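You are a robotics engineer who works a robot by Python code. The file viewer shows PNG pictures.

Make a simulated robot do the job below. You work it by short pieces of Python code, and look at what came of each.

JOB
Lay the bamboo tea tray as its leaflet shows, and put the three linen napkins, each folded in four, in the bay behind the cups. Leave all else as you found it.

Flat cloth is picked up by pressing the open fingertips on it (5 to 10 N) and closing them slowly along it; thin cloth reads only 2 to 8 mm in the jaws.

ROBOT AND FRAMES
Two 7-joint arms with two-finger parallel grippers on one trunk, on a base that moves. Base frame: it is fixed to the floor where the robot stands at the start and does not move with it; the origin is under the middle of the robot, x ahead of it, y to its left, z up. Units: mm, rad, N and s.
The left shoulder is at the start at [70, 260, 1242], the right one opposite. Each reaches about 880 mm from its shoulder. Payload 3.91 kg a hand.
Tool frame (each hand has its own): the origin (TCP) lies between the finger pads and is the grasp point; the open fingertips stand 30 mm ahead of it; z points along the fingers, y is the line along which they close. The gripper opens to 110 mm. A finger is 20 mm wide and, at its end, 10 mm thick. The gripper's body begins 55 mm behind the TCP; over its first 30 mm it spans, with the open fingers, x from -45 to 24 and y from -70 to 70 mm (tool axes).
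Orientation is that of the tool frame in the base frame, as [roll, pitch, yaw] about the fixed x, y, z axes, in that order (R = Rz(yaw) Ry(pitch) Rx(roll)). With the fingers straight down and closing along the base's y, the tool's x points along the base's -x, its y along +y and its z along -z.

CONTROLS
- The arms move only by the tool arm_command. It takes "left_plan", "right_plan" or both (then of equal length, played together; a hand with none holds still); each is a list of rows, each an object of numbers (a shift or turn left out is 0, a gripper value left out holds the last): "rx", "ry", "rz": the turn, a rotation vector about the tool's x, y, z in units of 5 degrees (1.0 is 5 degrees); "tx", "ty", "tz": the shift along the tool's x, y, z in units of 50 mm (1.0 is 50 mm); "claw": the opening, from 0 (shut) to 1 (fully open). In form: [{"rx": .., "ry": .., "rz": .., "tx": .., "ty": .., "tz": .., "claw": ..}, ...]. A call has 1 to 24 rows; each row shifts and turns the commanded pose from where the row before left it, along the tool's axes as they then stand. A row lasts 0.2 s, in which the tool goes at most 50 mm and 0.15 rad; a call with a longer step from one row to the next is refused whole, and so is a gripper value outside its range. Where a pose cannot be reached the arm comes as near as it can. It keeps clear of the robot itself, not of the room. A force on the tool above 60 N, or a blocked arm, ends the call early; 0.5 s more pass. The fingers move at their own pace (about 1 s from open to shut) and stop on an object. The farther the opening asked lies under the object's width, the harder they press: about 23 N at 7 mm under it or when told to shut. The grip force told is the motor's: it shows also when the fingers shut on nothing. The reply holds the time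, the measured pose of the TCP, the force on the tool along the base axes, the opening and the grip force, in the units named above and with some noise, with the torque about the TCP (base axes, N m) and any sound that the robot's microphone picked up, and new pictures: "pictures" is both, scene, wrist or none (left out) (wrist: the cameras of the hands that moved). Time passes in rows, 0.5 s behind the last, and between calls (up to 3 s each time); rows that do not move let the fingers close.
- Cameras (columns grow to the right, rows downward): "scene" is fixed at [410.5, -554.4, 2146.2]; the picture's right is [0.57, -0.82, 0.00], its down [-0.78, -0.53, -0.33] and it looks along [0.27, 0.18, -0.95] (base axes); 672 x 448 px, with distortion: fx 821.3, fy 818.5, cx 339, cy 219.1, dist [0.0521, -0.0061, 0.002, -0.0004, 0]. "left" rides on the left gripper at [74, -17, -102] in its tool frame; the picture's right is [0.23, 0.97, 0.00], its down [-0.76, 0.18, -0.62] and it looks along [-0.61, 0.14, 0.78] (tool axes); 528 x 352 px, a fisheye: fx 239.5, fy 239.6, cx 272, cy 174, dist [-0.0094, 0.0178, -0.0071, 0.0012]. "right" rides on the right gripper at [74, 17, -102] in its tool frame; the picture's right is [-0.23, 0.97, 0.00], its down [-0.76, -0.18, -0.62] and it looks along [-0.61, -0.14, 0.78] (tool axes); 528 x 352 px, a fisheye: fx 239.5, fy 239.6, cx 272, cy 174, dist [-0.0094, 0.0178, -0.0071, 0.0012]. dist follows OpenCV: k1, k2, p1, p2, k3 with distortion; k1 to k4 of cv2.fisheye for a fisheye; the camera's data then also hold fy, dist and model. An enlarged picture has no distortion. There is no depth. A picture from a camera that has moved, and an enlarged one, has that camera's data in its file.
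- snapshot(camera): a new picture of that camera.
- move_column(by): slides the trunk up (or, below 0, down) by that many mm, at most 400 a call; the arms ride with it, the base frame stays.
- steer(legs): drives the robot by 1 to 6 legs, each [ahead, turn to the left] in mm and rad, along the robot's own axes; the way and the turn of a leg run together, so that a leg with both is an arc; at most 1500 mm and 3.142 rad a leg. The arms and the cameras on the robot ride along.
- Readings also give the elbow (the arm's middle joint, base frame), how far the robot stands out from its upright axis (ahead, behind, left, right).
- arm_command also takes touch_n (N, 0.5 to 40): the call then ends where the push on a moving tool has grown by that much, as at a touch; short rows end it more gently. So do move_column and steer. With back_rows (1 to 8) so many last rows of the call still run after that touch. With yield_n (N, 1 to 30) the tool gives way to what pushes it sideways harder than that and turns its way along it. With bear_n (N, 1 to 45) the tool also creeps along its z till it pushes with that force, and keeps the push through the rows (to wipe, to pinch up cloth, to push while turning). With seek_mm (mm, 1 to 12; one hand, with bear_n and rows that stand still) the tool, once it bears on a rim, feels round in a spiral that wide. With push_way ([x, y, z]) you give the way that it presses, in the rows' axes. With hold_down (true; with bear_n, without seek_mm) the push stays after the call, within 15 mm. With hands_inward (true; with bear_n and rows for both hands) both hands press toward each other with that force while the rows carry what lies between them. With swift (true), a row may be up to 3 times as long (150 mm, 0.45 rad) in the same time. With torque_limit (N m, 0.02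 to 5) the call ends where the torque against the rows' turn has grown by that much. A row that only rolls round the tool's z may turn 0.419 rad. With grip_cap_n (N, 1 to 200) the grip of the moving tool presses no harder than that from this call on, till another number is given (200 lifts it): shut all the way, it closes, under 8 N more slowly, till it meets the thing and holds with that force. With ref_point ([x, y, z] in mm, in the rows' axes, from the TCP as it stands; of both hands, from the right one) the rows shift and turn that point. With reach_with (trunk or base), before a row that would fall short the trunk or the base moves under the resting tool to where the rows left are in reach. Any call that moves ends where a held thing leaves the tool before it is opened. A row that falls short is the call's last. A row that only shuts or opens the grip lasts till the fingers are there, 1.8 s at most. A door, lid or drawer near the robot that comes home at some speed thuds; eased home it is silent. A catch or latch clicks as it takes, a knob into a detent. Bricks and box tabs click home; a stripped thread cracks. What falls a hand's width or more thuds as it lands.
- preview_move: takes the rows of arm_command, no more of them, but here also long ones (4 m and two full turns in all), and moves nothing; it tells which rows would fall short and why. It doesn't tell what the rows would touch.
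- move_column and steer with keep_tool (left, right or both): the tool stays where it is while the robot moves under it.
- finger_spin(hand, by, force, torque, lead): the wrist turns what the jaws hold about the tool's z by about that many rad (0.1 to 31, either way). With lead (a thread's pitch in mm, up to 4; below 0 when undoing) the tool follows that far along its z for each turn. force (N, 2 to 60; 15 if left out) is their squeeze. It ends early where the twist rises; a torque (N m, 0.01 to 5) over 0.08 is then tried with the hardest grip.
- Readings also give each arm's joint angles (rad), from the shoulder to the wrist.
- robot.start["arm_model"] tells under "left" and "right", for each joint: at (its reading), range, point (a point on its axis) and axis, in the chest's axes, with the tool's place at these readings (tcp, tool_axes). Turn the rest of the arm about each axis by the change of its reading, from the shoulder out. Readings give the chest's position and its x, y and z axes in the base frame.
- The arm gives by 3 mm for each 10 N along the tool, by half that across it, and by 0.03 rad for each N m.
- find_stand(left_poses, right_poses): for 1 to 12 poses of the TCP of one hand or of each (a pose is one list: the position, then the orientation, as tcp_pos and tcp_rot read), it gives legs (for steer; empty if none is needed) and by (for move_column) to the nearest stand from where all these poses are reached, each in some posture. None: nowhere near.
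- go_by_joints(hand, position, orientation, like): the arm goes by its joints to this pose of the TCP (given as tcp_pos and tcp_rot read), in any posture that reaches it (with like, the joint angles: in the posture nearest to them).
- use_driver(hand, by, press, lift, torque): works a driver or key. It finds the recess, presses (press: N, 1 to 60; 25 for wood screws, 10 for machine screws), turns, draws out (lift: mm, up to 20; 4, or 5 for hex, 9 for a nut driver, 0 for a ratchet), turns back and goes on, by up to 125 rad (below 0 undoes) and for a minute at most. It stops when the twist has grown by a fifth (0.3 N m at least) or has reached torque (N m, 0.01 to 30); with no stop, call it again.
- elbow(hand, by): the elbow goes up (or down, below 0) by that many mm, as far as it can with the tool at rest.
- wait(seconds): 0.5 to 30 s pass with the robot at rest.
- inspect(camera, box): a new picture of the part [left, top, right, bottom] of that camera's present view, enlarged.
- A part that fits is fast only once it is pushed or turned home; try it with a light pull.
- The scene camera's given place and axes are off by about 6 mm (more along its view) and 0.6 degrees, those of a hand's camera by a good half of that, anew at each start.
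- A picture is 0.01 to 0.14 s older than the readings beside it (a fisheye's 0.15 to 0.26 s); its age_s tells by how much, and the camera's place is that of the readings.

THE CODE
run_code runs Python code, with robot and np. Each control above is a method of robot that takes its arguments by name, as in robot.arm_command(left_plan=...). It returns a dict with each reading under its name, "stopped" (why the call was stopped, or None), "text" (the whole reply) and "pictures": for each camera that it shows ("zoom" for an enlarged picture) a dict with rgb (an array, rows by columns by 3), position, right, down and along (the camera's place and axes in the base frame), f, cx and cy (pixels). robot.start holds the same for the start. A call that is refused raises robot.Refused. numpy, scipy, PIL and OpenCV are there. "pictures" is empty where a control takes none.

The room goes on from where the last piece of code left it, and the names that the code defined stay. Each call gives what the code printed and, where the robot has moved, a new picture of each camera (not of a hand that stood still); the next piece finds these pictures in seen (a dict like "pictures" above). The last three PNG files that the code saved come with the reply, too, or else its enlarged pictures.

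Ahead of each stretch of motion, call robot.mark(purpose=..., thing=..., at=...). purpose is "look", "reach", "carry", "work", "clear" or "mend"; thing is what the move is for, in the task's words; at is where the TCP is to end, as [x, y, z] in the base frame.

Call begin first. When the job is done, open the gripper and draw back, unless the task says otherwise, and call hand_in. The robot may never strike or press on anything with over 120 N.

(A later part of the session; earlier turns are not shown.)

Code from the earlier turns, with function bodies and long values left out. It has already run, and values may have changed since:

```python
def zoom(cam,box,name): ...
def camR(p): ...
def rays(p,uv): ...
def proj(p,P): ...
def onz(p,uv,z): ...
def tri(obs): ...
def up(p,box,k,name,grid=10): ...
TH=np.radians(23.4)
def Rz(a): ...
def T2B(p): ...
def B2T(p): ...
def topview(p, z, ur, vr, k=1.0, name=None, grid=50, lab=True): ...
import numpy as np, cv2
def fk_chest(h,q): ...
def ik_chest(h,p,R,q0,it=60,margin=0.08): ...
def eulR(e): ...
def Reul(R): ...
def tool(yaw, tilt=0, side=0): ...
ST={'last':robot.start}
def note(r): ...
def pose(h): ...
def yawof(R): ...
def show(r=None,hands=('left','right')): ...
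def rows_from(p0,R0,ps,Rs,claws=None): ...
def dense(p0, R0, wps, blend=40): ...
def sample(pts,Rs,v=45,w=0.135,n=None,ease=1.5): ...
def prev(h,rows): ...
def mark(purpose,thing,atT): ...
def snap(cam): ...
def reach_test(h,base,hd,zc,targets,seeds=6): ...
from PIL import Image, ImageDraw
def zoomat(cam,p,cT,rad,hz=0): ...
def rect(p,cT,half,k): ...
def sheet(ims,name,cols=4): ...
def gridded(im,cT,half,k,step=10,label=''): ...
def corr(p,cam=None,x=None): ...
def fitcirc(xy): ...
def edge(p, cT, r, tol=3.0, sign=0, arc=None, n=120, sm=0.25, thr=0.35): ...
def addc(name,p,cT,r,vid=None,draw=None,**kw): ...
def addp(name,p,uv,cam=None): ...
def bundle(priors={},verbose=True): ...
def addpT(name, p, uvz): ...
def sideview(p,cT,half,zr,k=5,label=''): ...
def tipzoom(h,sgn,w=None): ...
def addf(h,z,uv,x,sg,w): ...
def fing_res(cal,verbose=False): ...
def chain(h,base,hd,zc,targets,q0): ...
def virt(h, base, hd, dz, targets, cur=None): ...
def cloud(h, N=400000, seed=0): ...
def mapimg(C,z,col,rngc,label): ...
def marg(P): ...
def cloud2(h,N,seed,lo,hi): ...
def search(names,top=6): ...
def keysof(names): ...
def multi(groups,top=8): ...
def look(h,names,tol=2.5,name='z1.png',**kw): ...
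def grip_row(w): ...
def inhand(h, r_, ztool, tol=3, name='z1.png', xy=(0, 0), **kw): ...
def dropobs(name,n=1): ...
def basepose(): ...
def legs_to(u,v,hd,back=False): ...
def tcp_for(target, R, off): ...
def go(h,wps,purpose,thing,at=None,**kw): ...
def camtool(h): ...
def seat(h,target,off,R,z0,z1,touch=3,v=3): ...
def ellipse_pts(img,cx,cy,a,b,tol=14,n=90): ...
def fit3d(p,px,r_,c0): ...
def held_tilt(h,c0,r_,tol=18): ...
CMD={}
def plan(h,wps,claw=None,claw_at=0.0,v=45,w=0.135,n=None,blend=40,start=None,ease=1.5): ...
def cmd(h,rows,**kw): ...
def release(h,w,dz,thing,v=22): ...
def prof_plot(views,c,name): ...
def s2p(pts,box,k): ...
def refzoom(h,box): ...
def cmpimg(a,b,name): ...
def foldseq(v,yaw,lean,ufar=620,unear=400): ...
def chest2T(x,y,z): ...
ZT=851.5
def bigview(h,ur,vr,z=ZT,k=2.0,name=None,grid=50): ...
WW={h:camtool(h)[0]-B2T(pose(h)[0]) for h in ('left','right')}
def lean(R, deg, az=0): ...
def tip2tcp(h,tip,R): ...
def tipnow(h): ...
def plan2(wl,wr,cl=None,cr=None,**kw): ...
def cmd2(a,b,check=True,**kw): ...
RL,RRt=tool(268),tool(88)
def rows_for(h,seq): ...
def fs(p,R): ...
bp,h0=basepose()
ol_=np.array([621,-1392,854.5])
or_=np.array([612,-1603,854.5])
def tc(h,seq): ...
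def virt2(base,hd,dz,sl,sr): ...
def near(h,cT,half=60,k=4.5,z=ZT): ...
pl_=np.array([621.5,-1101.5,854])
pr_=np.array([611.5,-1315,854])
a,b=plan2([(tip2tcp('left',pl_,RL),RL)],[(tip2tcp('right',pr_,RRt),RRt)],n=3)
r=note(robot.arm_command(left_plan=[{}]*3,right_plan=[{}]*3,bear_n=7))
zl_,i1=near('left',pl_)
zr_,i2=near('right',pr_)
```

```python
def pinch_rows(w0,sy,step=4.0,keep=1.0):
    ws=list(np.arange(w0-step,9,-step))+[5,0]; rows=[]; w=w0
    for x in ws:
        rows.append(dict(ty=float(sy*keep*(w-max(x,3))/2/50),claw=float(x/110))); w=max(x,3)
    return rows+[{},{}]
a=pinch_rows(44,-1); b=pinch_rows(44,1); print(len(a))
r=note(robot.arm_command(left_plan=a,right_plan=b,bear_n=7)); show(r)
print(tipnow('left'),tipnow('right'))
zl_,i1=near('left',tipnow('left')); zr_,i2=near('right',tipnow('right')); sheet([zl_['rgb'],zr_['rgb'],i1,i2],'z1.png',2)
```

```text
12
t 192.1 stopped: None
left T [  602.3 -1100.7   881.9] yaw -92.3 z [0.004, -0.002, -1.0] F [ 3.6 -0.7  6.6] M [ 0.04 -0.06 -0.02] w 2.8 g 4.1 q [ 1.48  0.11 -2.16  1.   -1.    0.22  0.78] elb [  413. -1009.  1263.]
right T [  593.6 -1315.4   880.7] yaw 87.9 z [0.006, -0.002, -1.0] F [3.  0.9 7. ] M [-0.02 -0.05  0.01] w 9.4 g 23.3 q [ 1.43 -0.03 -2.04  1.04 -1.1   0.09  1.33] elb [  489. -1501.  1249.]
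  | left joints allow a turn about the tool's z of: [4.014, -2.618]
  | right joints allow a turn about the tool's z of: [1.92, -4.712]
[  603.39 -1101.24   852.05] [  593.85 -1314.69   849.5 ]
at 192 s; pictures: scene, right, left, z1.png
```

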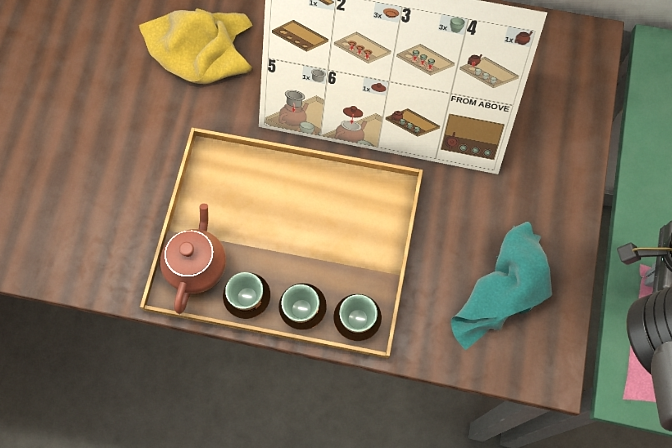

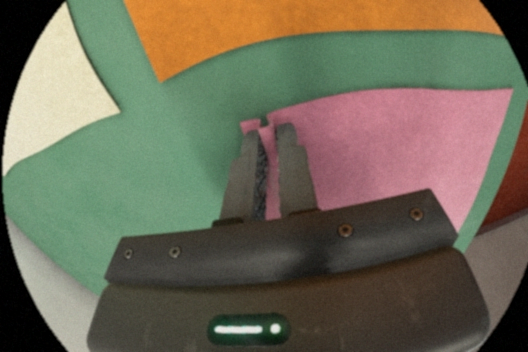

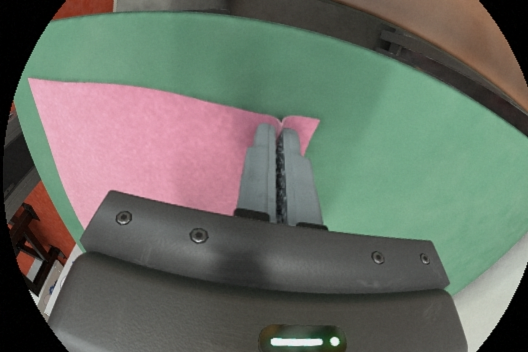

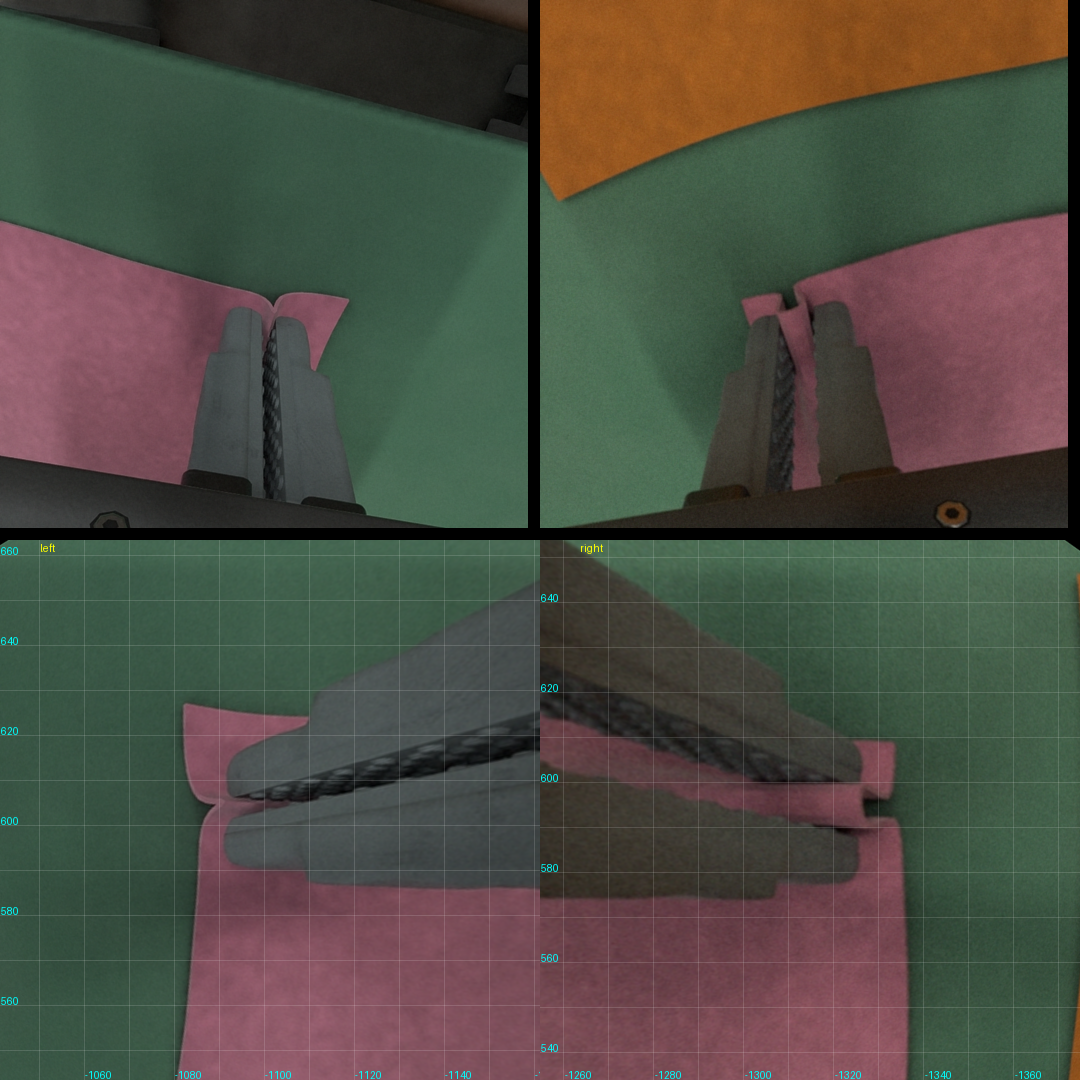

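```python
tl,tr=tipnow('left'),tipnow('right')
mark('work','pink napkin: first fold',(440,-1094,890))
a,b=plan2([(tip2tcp('left',tl+[-2,0,15],RL),RL)],[(tip2tcp('right',tr+[-2,0,17],RRt),RRt)],0,0,n=4)
r=cmd2(a,b)
zl_,i1=near('left',tipnow('left')); zr_,i2=near('right',tipnow('right')); sheet([zl_['rgb'],zr_['rgb'],i1,i2],'z1.png',2)
```

```text
t 193.3 stopped: None
left T [  598.1 -1100.6   893.5] yaw -91.8 z [0.0, -0.002, -1.0] F [ 0.1 -0.3 -0.3] M [ 0.02  0.   -0.01] w 2.8 g 4.5 q [ 1.5   0.14 -2.14  1.06 -1.02  0.21  0.81] elb [  412. -1001.  1272.]
right T [  590.3 -1315.5   894.2] yaw 88.0 z [-0.001, -0.003, -1.0] F [ 0.5  0.3 -0.1] M [-0.03  0.07 -0.01] w 9.5 g 23.3 q [ 1.45 -0.02 -2.01  1.09 -1.13  0.09  1.35] elb [  493. -1505.  1259.]
  | left joints allow a turn about the tool's z of: [4.014, -2.618]
  | right joints allow a turn about the tool's z of: [1.92, -4.712]
at 193 s; pictures: scene, right, left, z1.png
```

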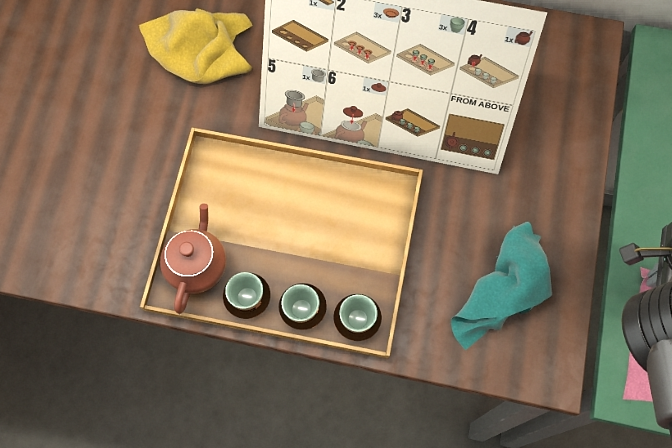

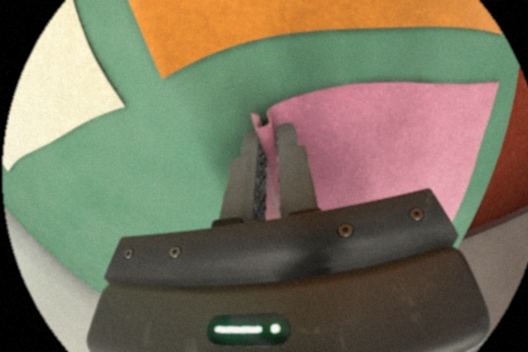

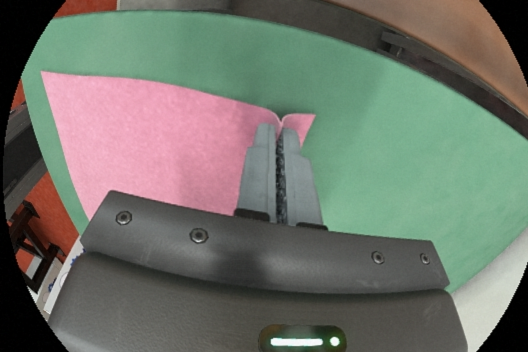

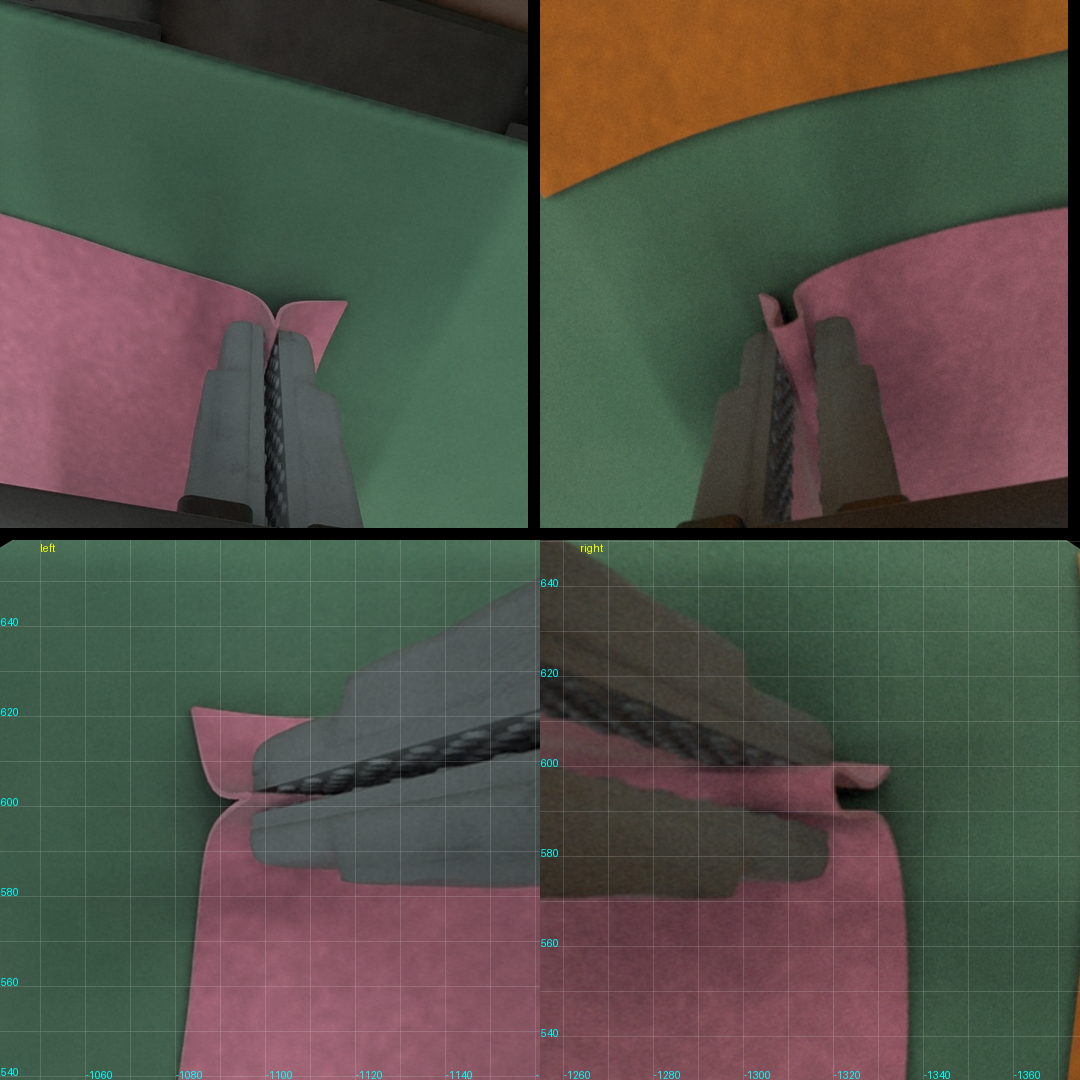

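```python
def arc_rows(h,R0_,end,az,lean_end=30,apex=66,n=14,z0=None):
    # fingertip centre from where it is to `end`, on a flattened arch; fingers tip back toward az on the way
    s0=tipnow(h); end=np.array(end,float); p0,Rm=pose(h); Rs=CMD.get(h,Rm)
    mid=(s0+end)/2; half=(s0-end)/2; ps=[];RR=[]
    t=np.linspace(0,1,n+1)[1:]; t=0.6*t+0.4*(1-np.cos(np.pi*t))/2
    a0=np.arcsin(np.clip((s0[2]-ZT)/apex,0,1)); a1=np.pi-np.arcsin(np.clip((end[2]-ZT)/apex,0,1))
    for x in t:
        a=a0+(a1-a0)*x; f=(np.cos(a)-np.cos(a1))/(np.cos(a0)-np.cos(a1))
        p=end+(s0-end)*f; p[2]=ZT+apex*np.sin(a); R=lean(R0_,lean_end*x,az)
        ps.append(T2B(tip2tcp(h,p,R))); RR.append(R)
    ST['plannedR',h]=RR[-1]
    return rows_from(p0,Rs,ps,RR)
WW['right']=np.array([0.08,0.81,1.0])
a=arc_rows('left',RL,(449,-1092,866),0); b=arc_rows('right',RRt,(443,-1304,866),0)
r=cmd2(a+[{}],b+[{}])
print(tipnow('left'),tipnow('right'))
def both_views(name='z1.png',half=75,k=3.6,dl=(25,0,0),dr=(25,0,0)):
    zl_,i1=near('left',tipnow('left')+dl,half,k); zr_,i2=near('right',tipnow('right')+dr,half,k); sheet([zl_['rgb'],zr_['rgb'],i1,i2],name,2)
both_views()
```

```text
t 196.7 stopped: None
left T [  432.8 -1091.1   891.6] yaw -92.2 z [0.5, 0.001, -0.866] F [ 0.8 -1.5  0.3] M [0.15 0.12 0.08] w 2.7 g 4.5 q [ 1.41  0.52 -2.17  2.12 -0.85 -0.96  1.2 ] elb [ 349. -870. 1245.]
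right T [  427.3 -1304.5   891.5] yaw 87.8 z [0.5, 0.003, -0.866] F [ 0.9  0.  -0.3] M [0.01 0.08 0.01] w 9.2 g 23.2 q [ 1.47 -0.3  -2.26  1.87 -1.38 -0.64  2.5 ] elb [  453. -1410.  1261.]
  | left joints allow a turn about the tool's z of: [4.363, -1.92]
  | right joints allow a turn about the tool's z of: [0.524, -5.411]
[  448.77 -1091.54   865.77] [  442.36 -1303.59   866.52]
at 197 s; pictures: scene, right, left, z1.png
```

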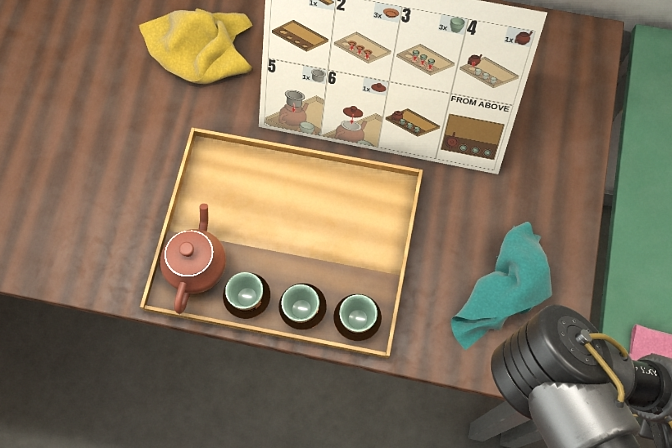

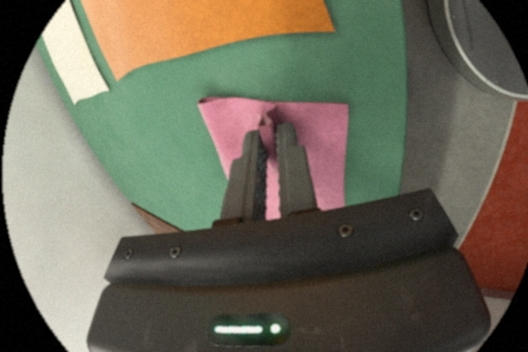

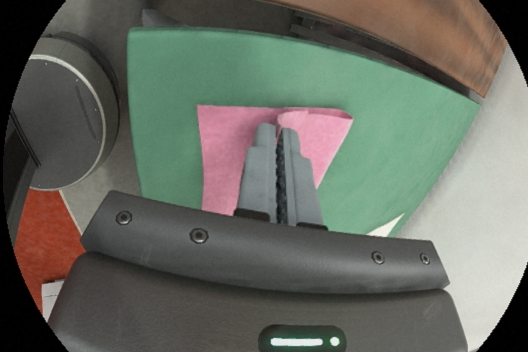

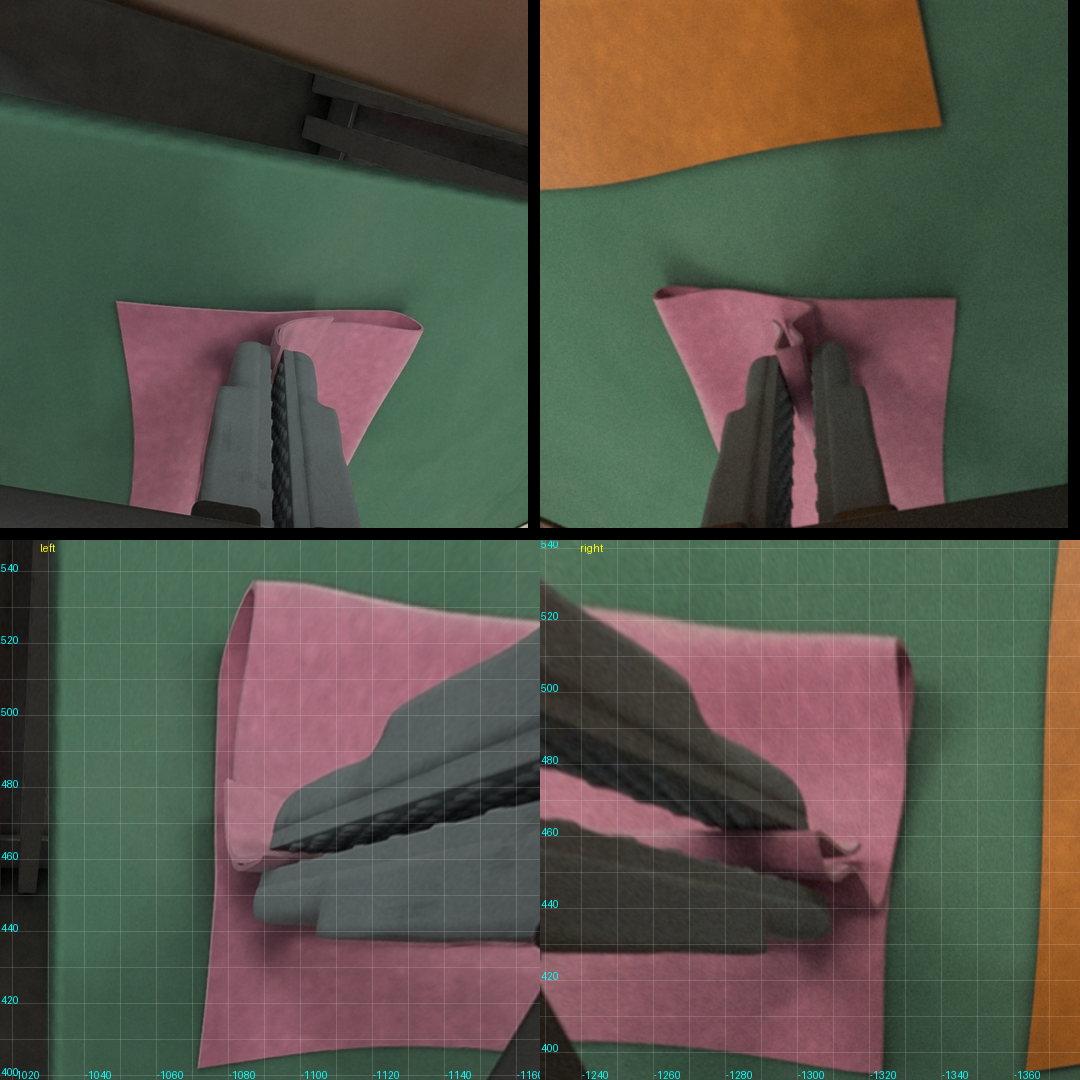

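```python
z1=zoom('left',[255,85,365,150],'z1.png'); z2=zoom('right',[190,80,300,145],'z2.png')
Image.fromarray(cv2.resize(z1['rgb'],None,fx=2,fy=2,interpolation=cv2.INTER_CUBIC)).save('z1.png')
Image.fromarray(cv2.resize(z2['rgb'],None,fx=2,fy=2,interpolation=cv2.INTER_CUBIC)).save('z2.png')
print(B2T(corr(dict(z1,cam='left'))['position']),B2T(corr(dict(z2,cam='right'))['position']))
```

```text
[  370.56 -1018.33   969.01] [  358.92 -1379.87   968.38]
at 197 s; pictures: z1.png, z2.png
```

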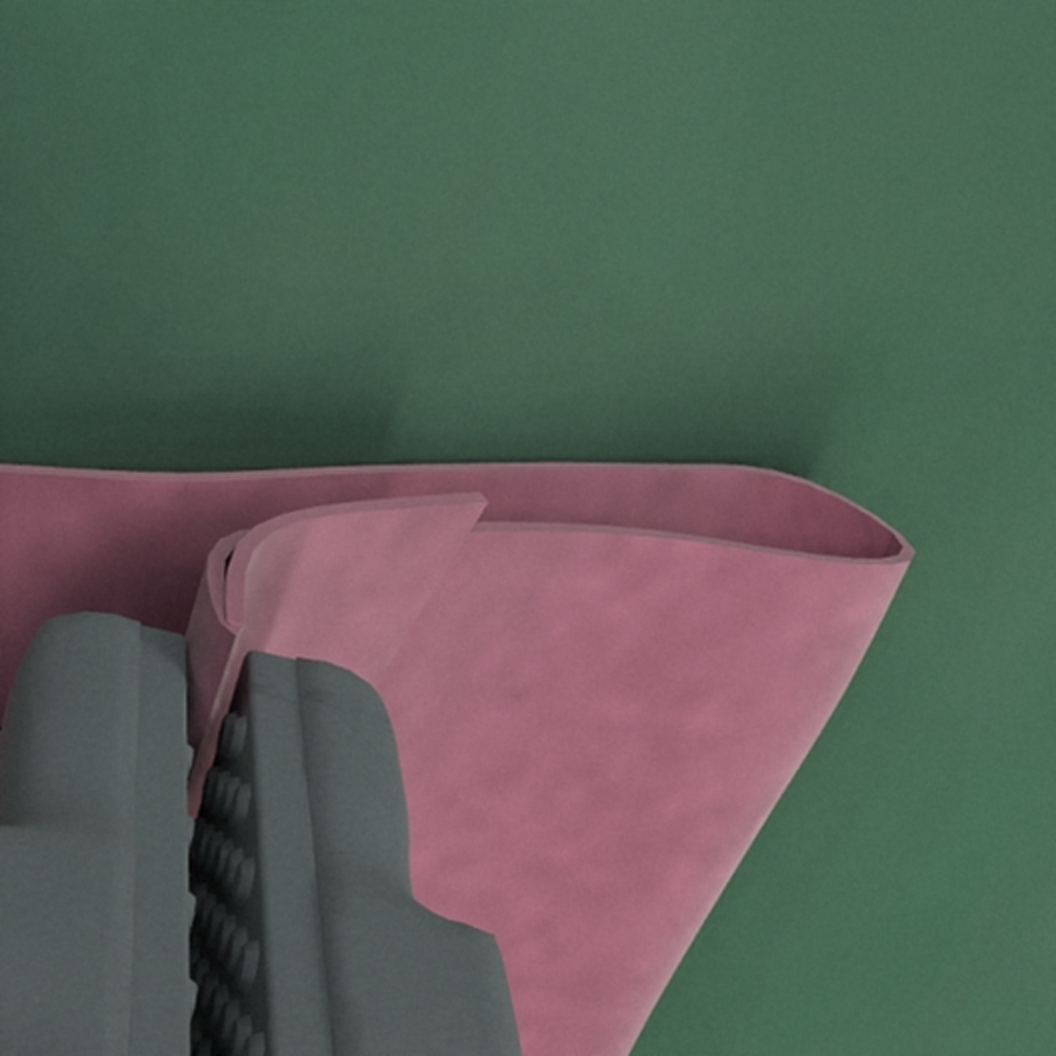

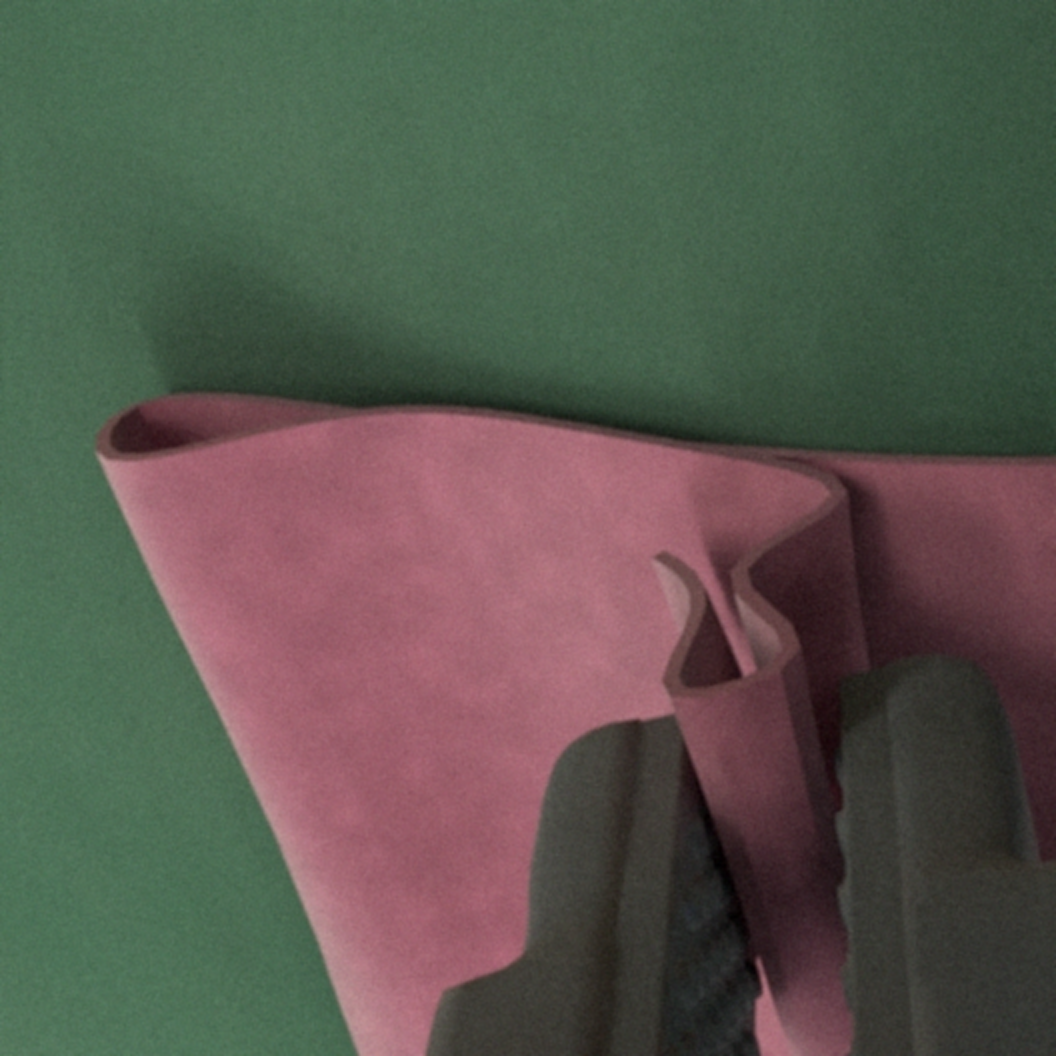

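```python
def tipw(h,pts,R): return [(tip2tcp(h,p[:3],R if len(p)<4 else p[3]),R if len(p)<4 else p[3]) for p in pts]
mark('mend','pink napkin: first fold',(600,-1098,1090))
wl=tipw('left',[(470,-1093,920,lean(RL,18)),(535,-1095,1015),(600,-1098,1066)],RL)
wr=tipw('right',[(463,-1305,920,lean(RRt,18)),(528,-1307,1015),(592,-1311,1066)],RRt)
a,b=plan2(wl,wr,v=22,blend=50,ease=3)
r=cmd2(a+[{},{}],b+[{},{}])
z1=zoom('left',[170,20,370,200],'z1.png'); z2=zoom('right',[170,20,370,200],'z2.png'); sheet([z1['rgb'],z2['rgb']],'z1.png')
```

```text
t 200.3 stopped: None
left T [  598.9 -1098.4  1095.7] yaw -92.1 z [-0.002, 0.0, -1.0] F [-0.  -0.3 -0.5] M [ 0.01 -0.01  0.  ] w 2.7 g 4.2 q [ 1.87  0.21 -2.05  1.29 -1.25  0.4   0.88] elb [ 395. -977. 1413.]
right T [  592.3 -1312.7  1094.6] yaw 88.1 z [-0.002, 0.002, -1.0] F [0.4 0.8 0. ] M [-0.09  0.05  0.  ] w 9.4 g 23.0 q [ 1.86  0.04 -1.96  1.34 -1.26  0.36  1.5 ] elb [  488. -1525.  1411.]
  | left joints allow a turn about the tool's z of: [4.189, -2.094]
  | right joints allow a turn about the tool's z of: [1.571, -4.887]
at 201 s; pictures: scene, right, left, z2.png, z1.png
```

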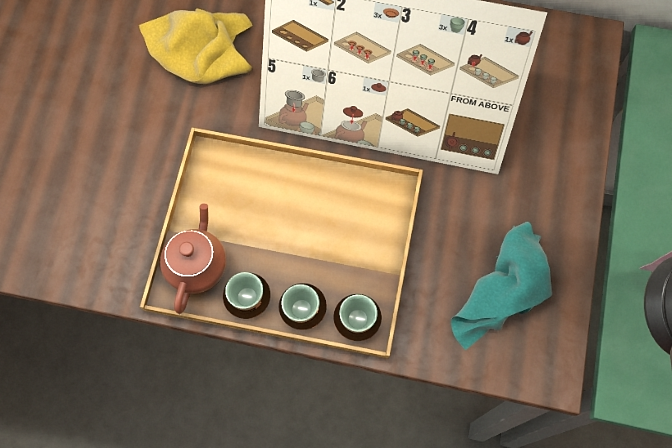

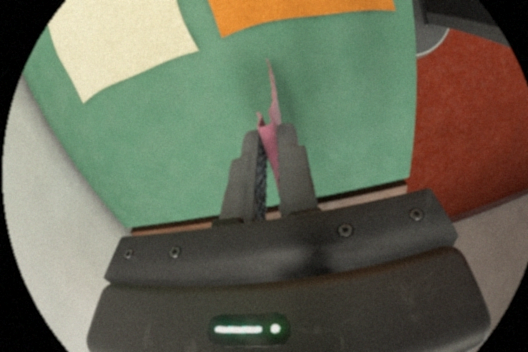

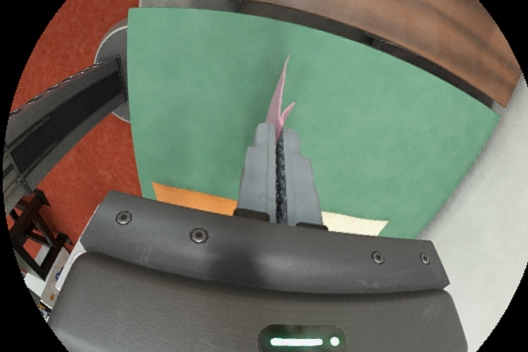

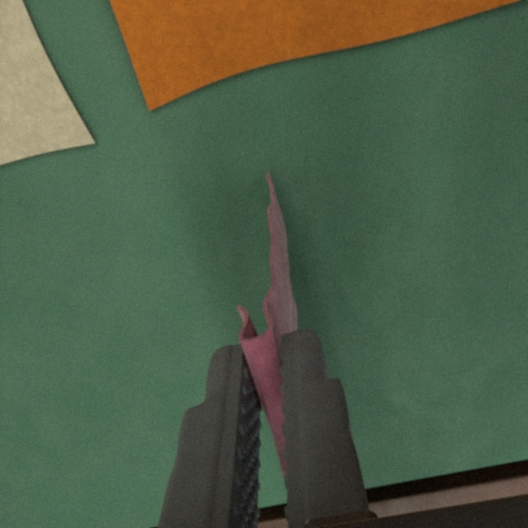

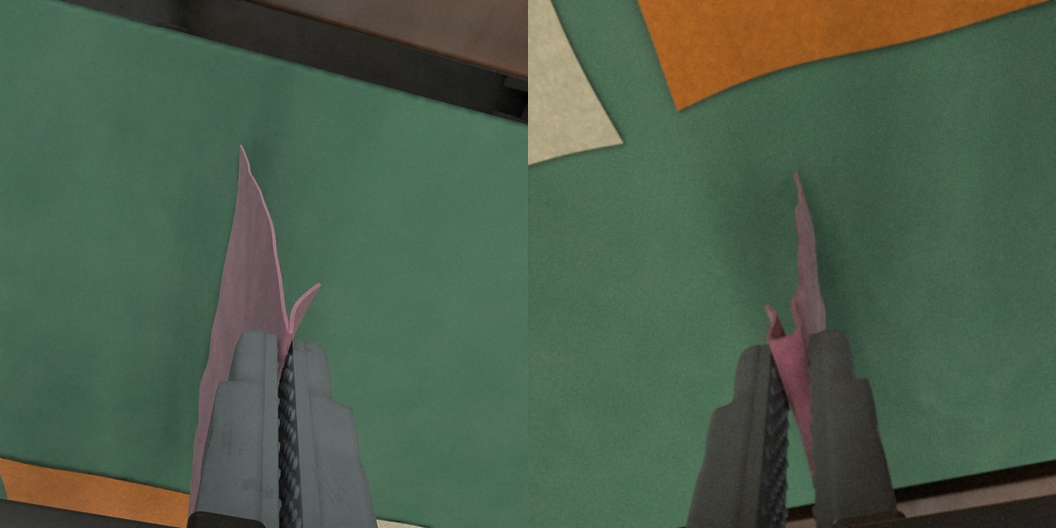

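```python
wl=tipw('left',[(586,-1097.5,1052),(562,-1096.6,1035),(450,-1092.5,922)],RL)
wr=tipw('right',[(578,-1310.5,1052),(554,-1309.6,1035),(442,-1305.5,922)],RRt)
a,b=plan2(wl,wr,v=15,blend=10,ease=2)
r=cmd2(a+[{}],b+[{}])
both_views(half=100,k=2.7,dl=(70,-30,0),dr=(70,30,0))
```

```text
t 206.2 stopped: None
left T [  449.5 -1092.    951.6] yaw -92.1 z [0.0, -0.0, -1.0] F [ 0.3 -0.3 -0.3] M [0.01 0.03 0.  ] w 2.7 g 4.6 q [ 1.64  0.43 -2.07  1.9  -1.1  -0.09  1.24] elb [ 375. -899. 1327.]
right T [  441.7 -1305.4   950.9] yaw 88.1 z [0.001, 0.002, -1.0] F [0.5 0.7 0. ] M [-0.07  0.07  0.  ] w 9.4 g 23.1 q [ 1.6   0.   -1.99  1.79 -1.16 -0.07  1.97] elb [  498. -1512.  1313.]
  | left joints allow a turn about the tool's z of: [4.363, -1.745]
  | right joints allow a turn about the tool's z of: [1.047, -5.061]
at 206 s; pictures: scene, right, left, z1.png
```

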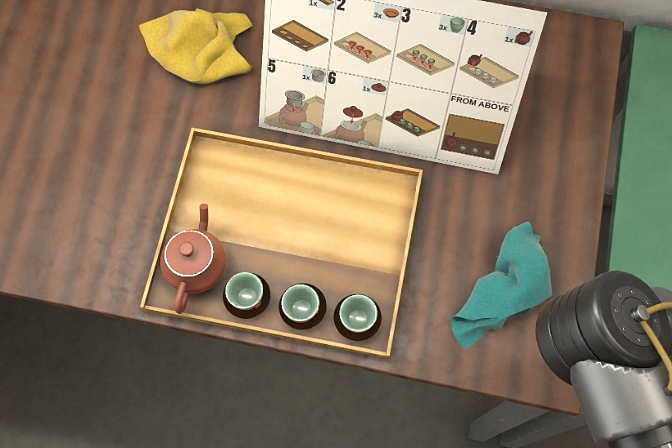

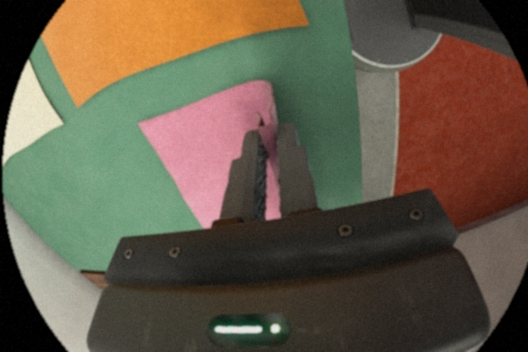

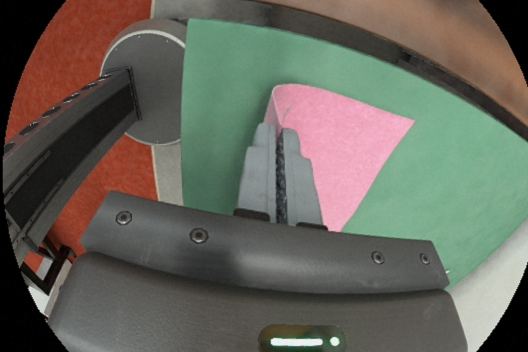

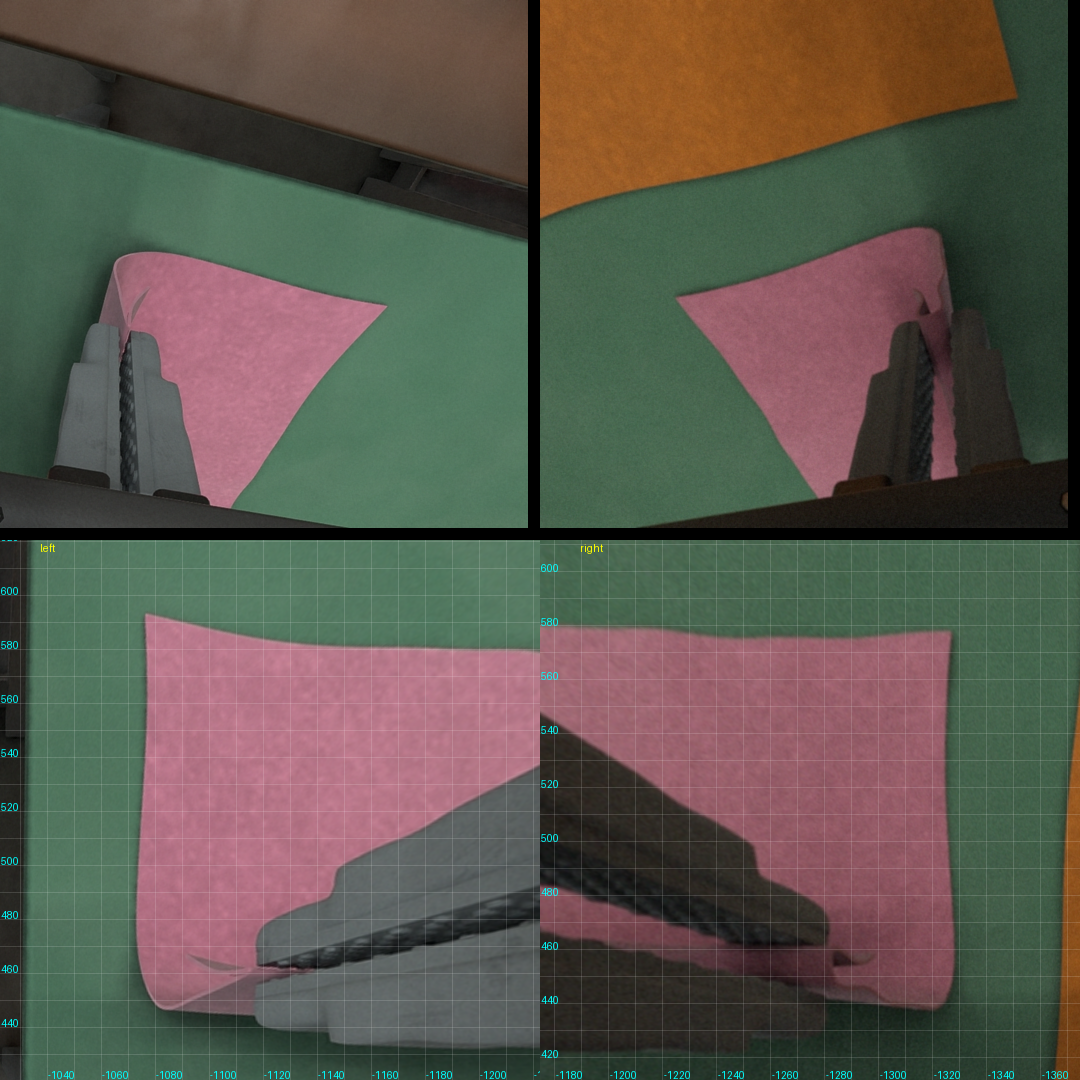

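```python
mark('work','pink napkin: first fold',(538,-1096,886))
wl=tipw('left',[(478,-1093.5,923),(508,-1095,909),(529,-1096,886),(538,-1096.5,858)],RL)
wr=tipw('right',[(468,-1305.8,923),(497,-1306.4,909),(518,-1307,886),(527,-1307.2,858)],RRt)
a,b=plan2(wl,wr,v=15,blend=15,ease=2)
r=cmd2(a+[{}],b+[{}])
both_views(half=90,k=3,dl=(-15,-20,0),dr=(-15,20,0))
```

```text
t 208.8 stopped: None
left T [  537.2 -1096.1   888.2] yaw -92.1 z [-0.002, 0.002, -1.0] F [ 0.2 -0.1  0.1] M [0.01 0.01 0.  ] w 2.7 g 4.7 q [ 1.52  0.27 -2.12  1.4  -1.    0.04  0.96] elb [ 398. -953. 1280.]
right T [  526.8 -1308.6   886.7] yaw 88.1 z [0.001, -0.0, -1.0] F [0.4 0.2 0.1] M [-0.03  0.06  0.  ] w 9.4 g 22.7 q [ 1.49 -0.01 -2.1   1.38 -1.04  0.02  1.62] elb [  496. -1509.  1272.]
  | left joints allow a turn about the tool's z of: [4.189, -2.269]
  | right joints allow a turn about the tool's z of: [1.571, -4.887]
at 209 s; pictures: scene, right, left, z1.png
```

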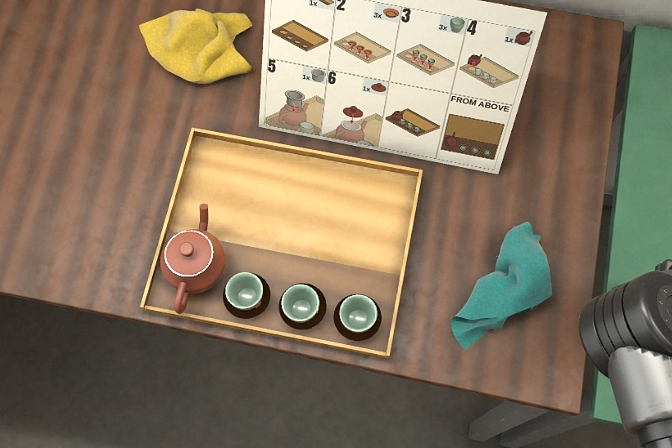

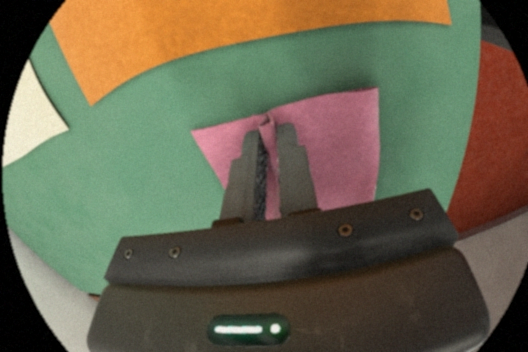

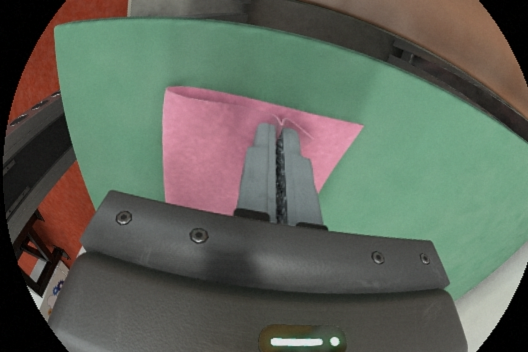

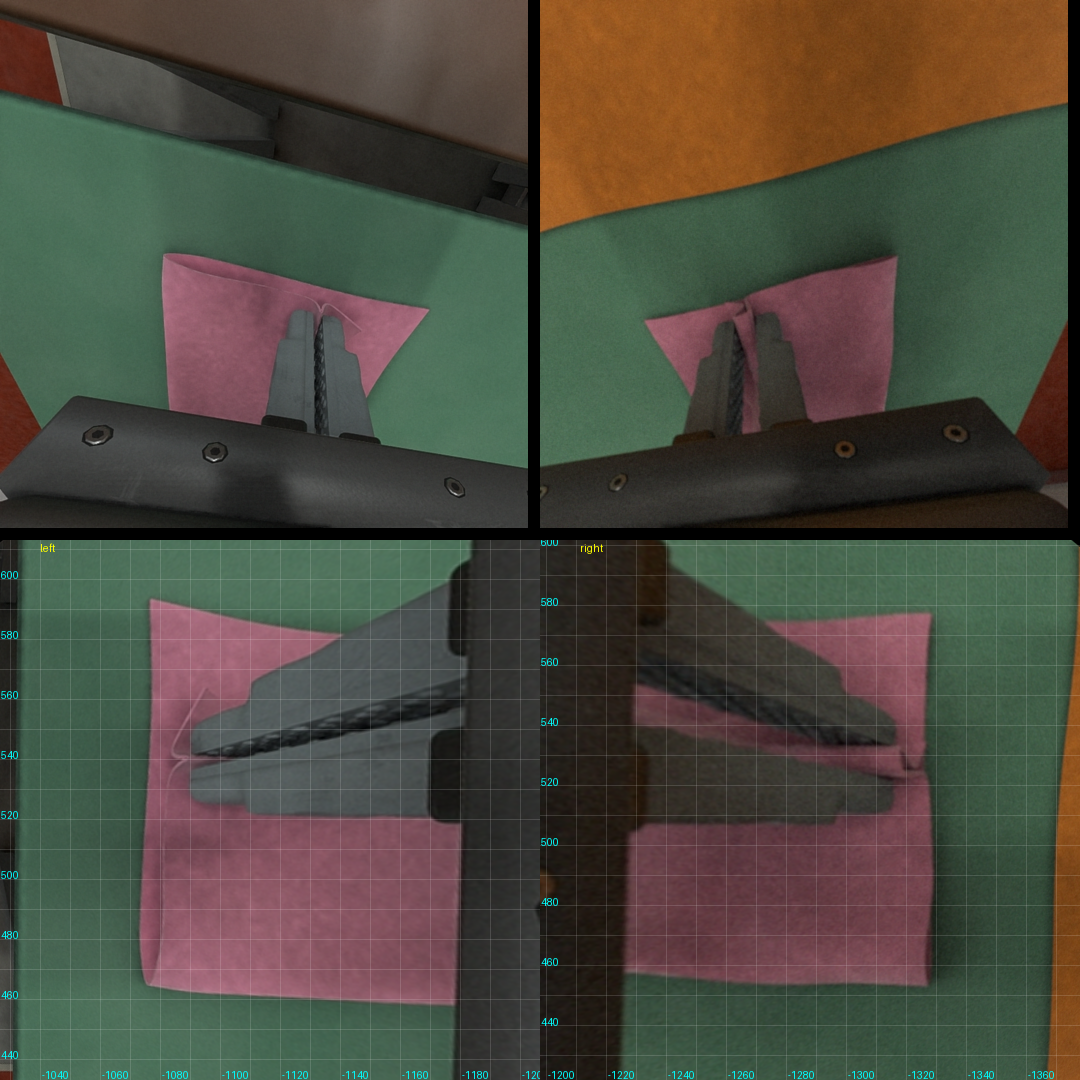

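```python
def spread_rows(w0,w1,sy,step=7.0):
    ws=list(np.linspace(w0,w1,int(np.ceil((w1-w0)/step))+1)[1:]); rows=[]; w=w0
    for x in ws: rows.append(dict(ty=float(sy*(x-w)/2/50),claw=float(x/110))); w=x
    return rows
a=[{},{}]+spread_rows(3,40,1)+[{}]; b=[{},{}]+spread_rows(9,42,-1,6)+[{}]
while len(b)<len(a): b.append({})
while len(a)<len(b): a.append({})
r=note(robot.arm_command(left_plan=a,right_plan=b,bear_n=2.5)); show(r)
print(tipnow('left'),tipnow('right'))
both_views(half=90,k=3,dl=(-30,-20,0),dr=(-30,20,0))
```

```text
t 211.0 stopped: None
left T [  555.4 -1096.1   887.4] yaw -92.1 z [-0.002, 0.0, -1.0] F [ 0.2 -0.4 -0.3] M [0.05 0.01 0.  ] w 39.7 g 0.0 q [ 1.51  0.23 -2.13  1.3  -1.    0.09  0.91] elb [ 403. -965. 1277.]
right T [  543.8 -1309.    886.7] yaw 88.1 z [-0.002, 0.0, -1.0] F [-0.1  0.1 -0.5] M [-0.01 -0.01 -0.01] w 42.5 g 0.1 q [ 1.49 -0.02 -2.1   1.31 -1.03  0.05  1.56] elb [  494. -1507.  1271.]
  | left joints allow a turn about the tool's z of: [4.189, -2.269]
  | right joints allow a turn about the tool's z of: [1.571, -4.712]
[  556.4  -1096.6    857.55] [  543.78 -1308.2    857.7 ]
at 211 s; pictures: scene, right, left, z1.png
```

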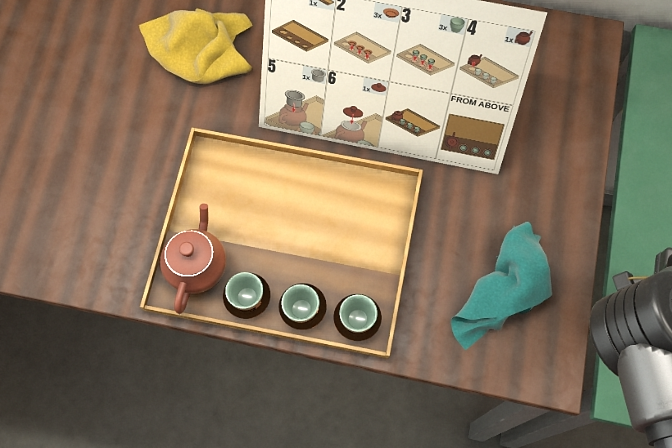

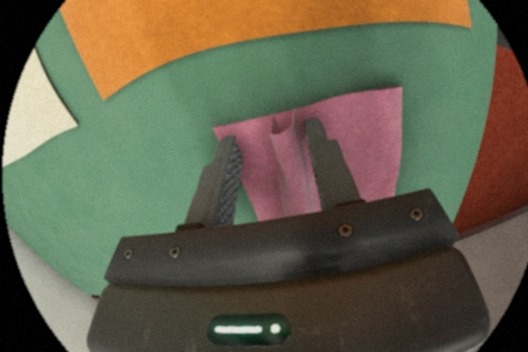

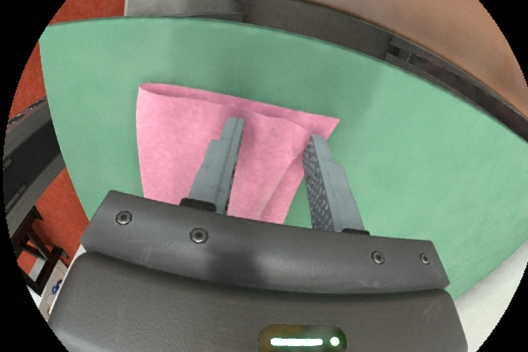

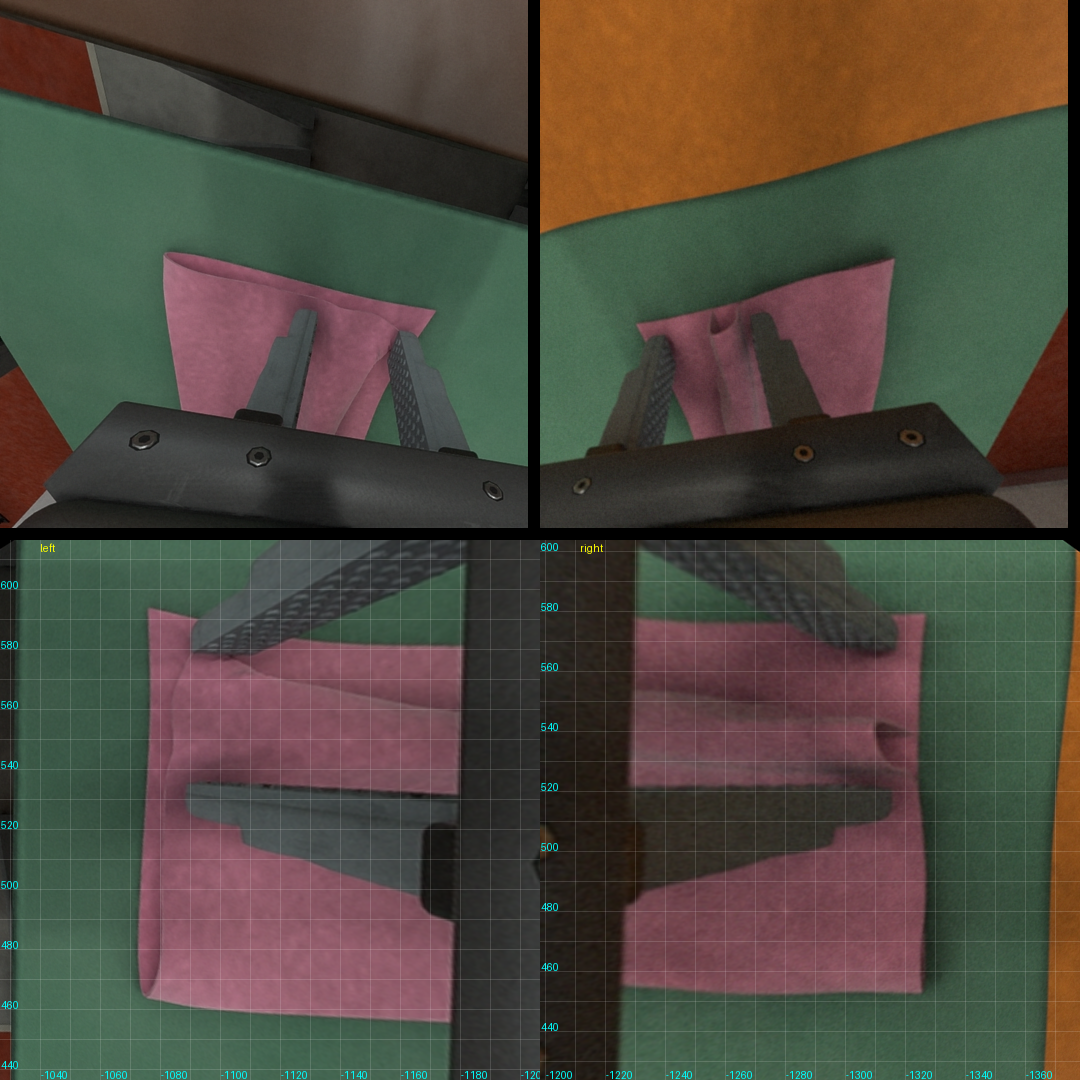

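```python
z1=zoom('left',[225,100,345,220],'z1.png'); z2=zoom('right',[205,100,325,220],'z2.png')
f=lambda z:cv2.resize((255*(z['rgb']/255.)**0.8).astype(np.uint8),None,fx=1.7,fy=1.7,interpolation=cv2.INTER_CUBIC)
Image.fromarray(f(z1)).save('z1.png'); Image.fromarray(f(z2)).save('z2.png')
```

```text
at 211 s; pictures: z1.png, z2.png
```

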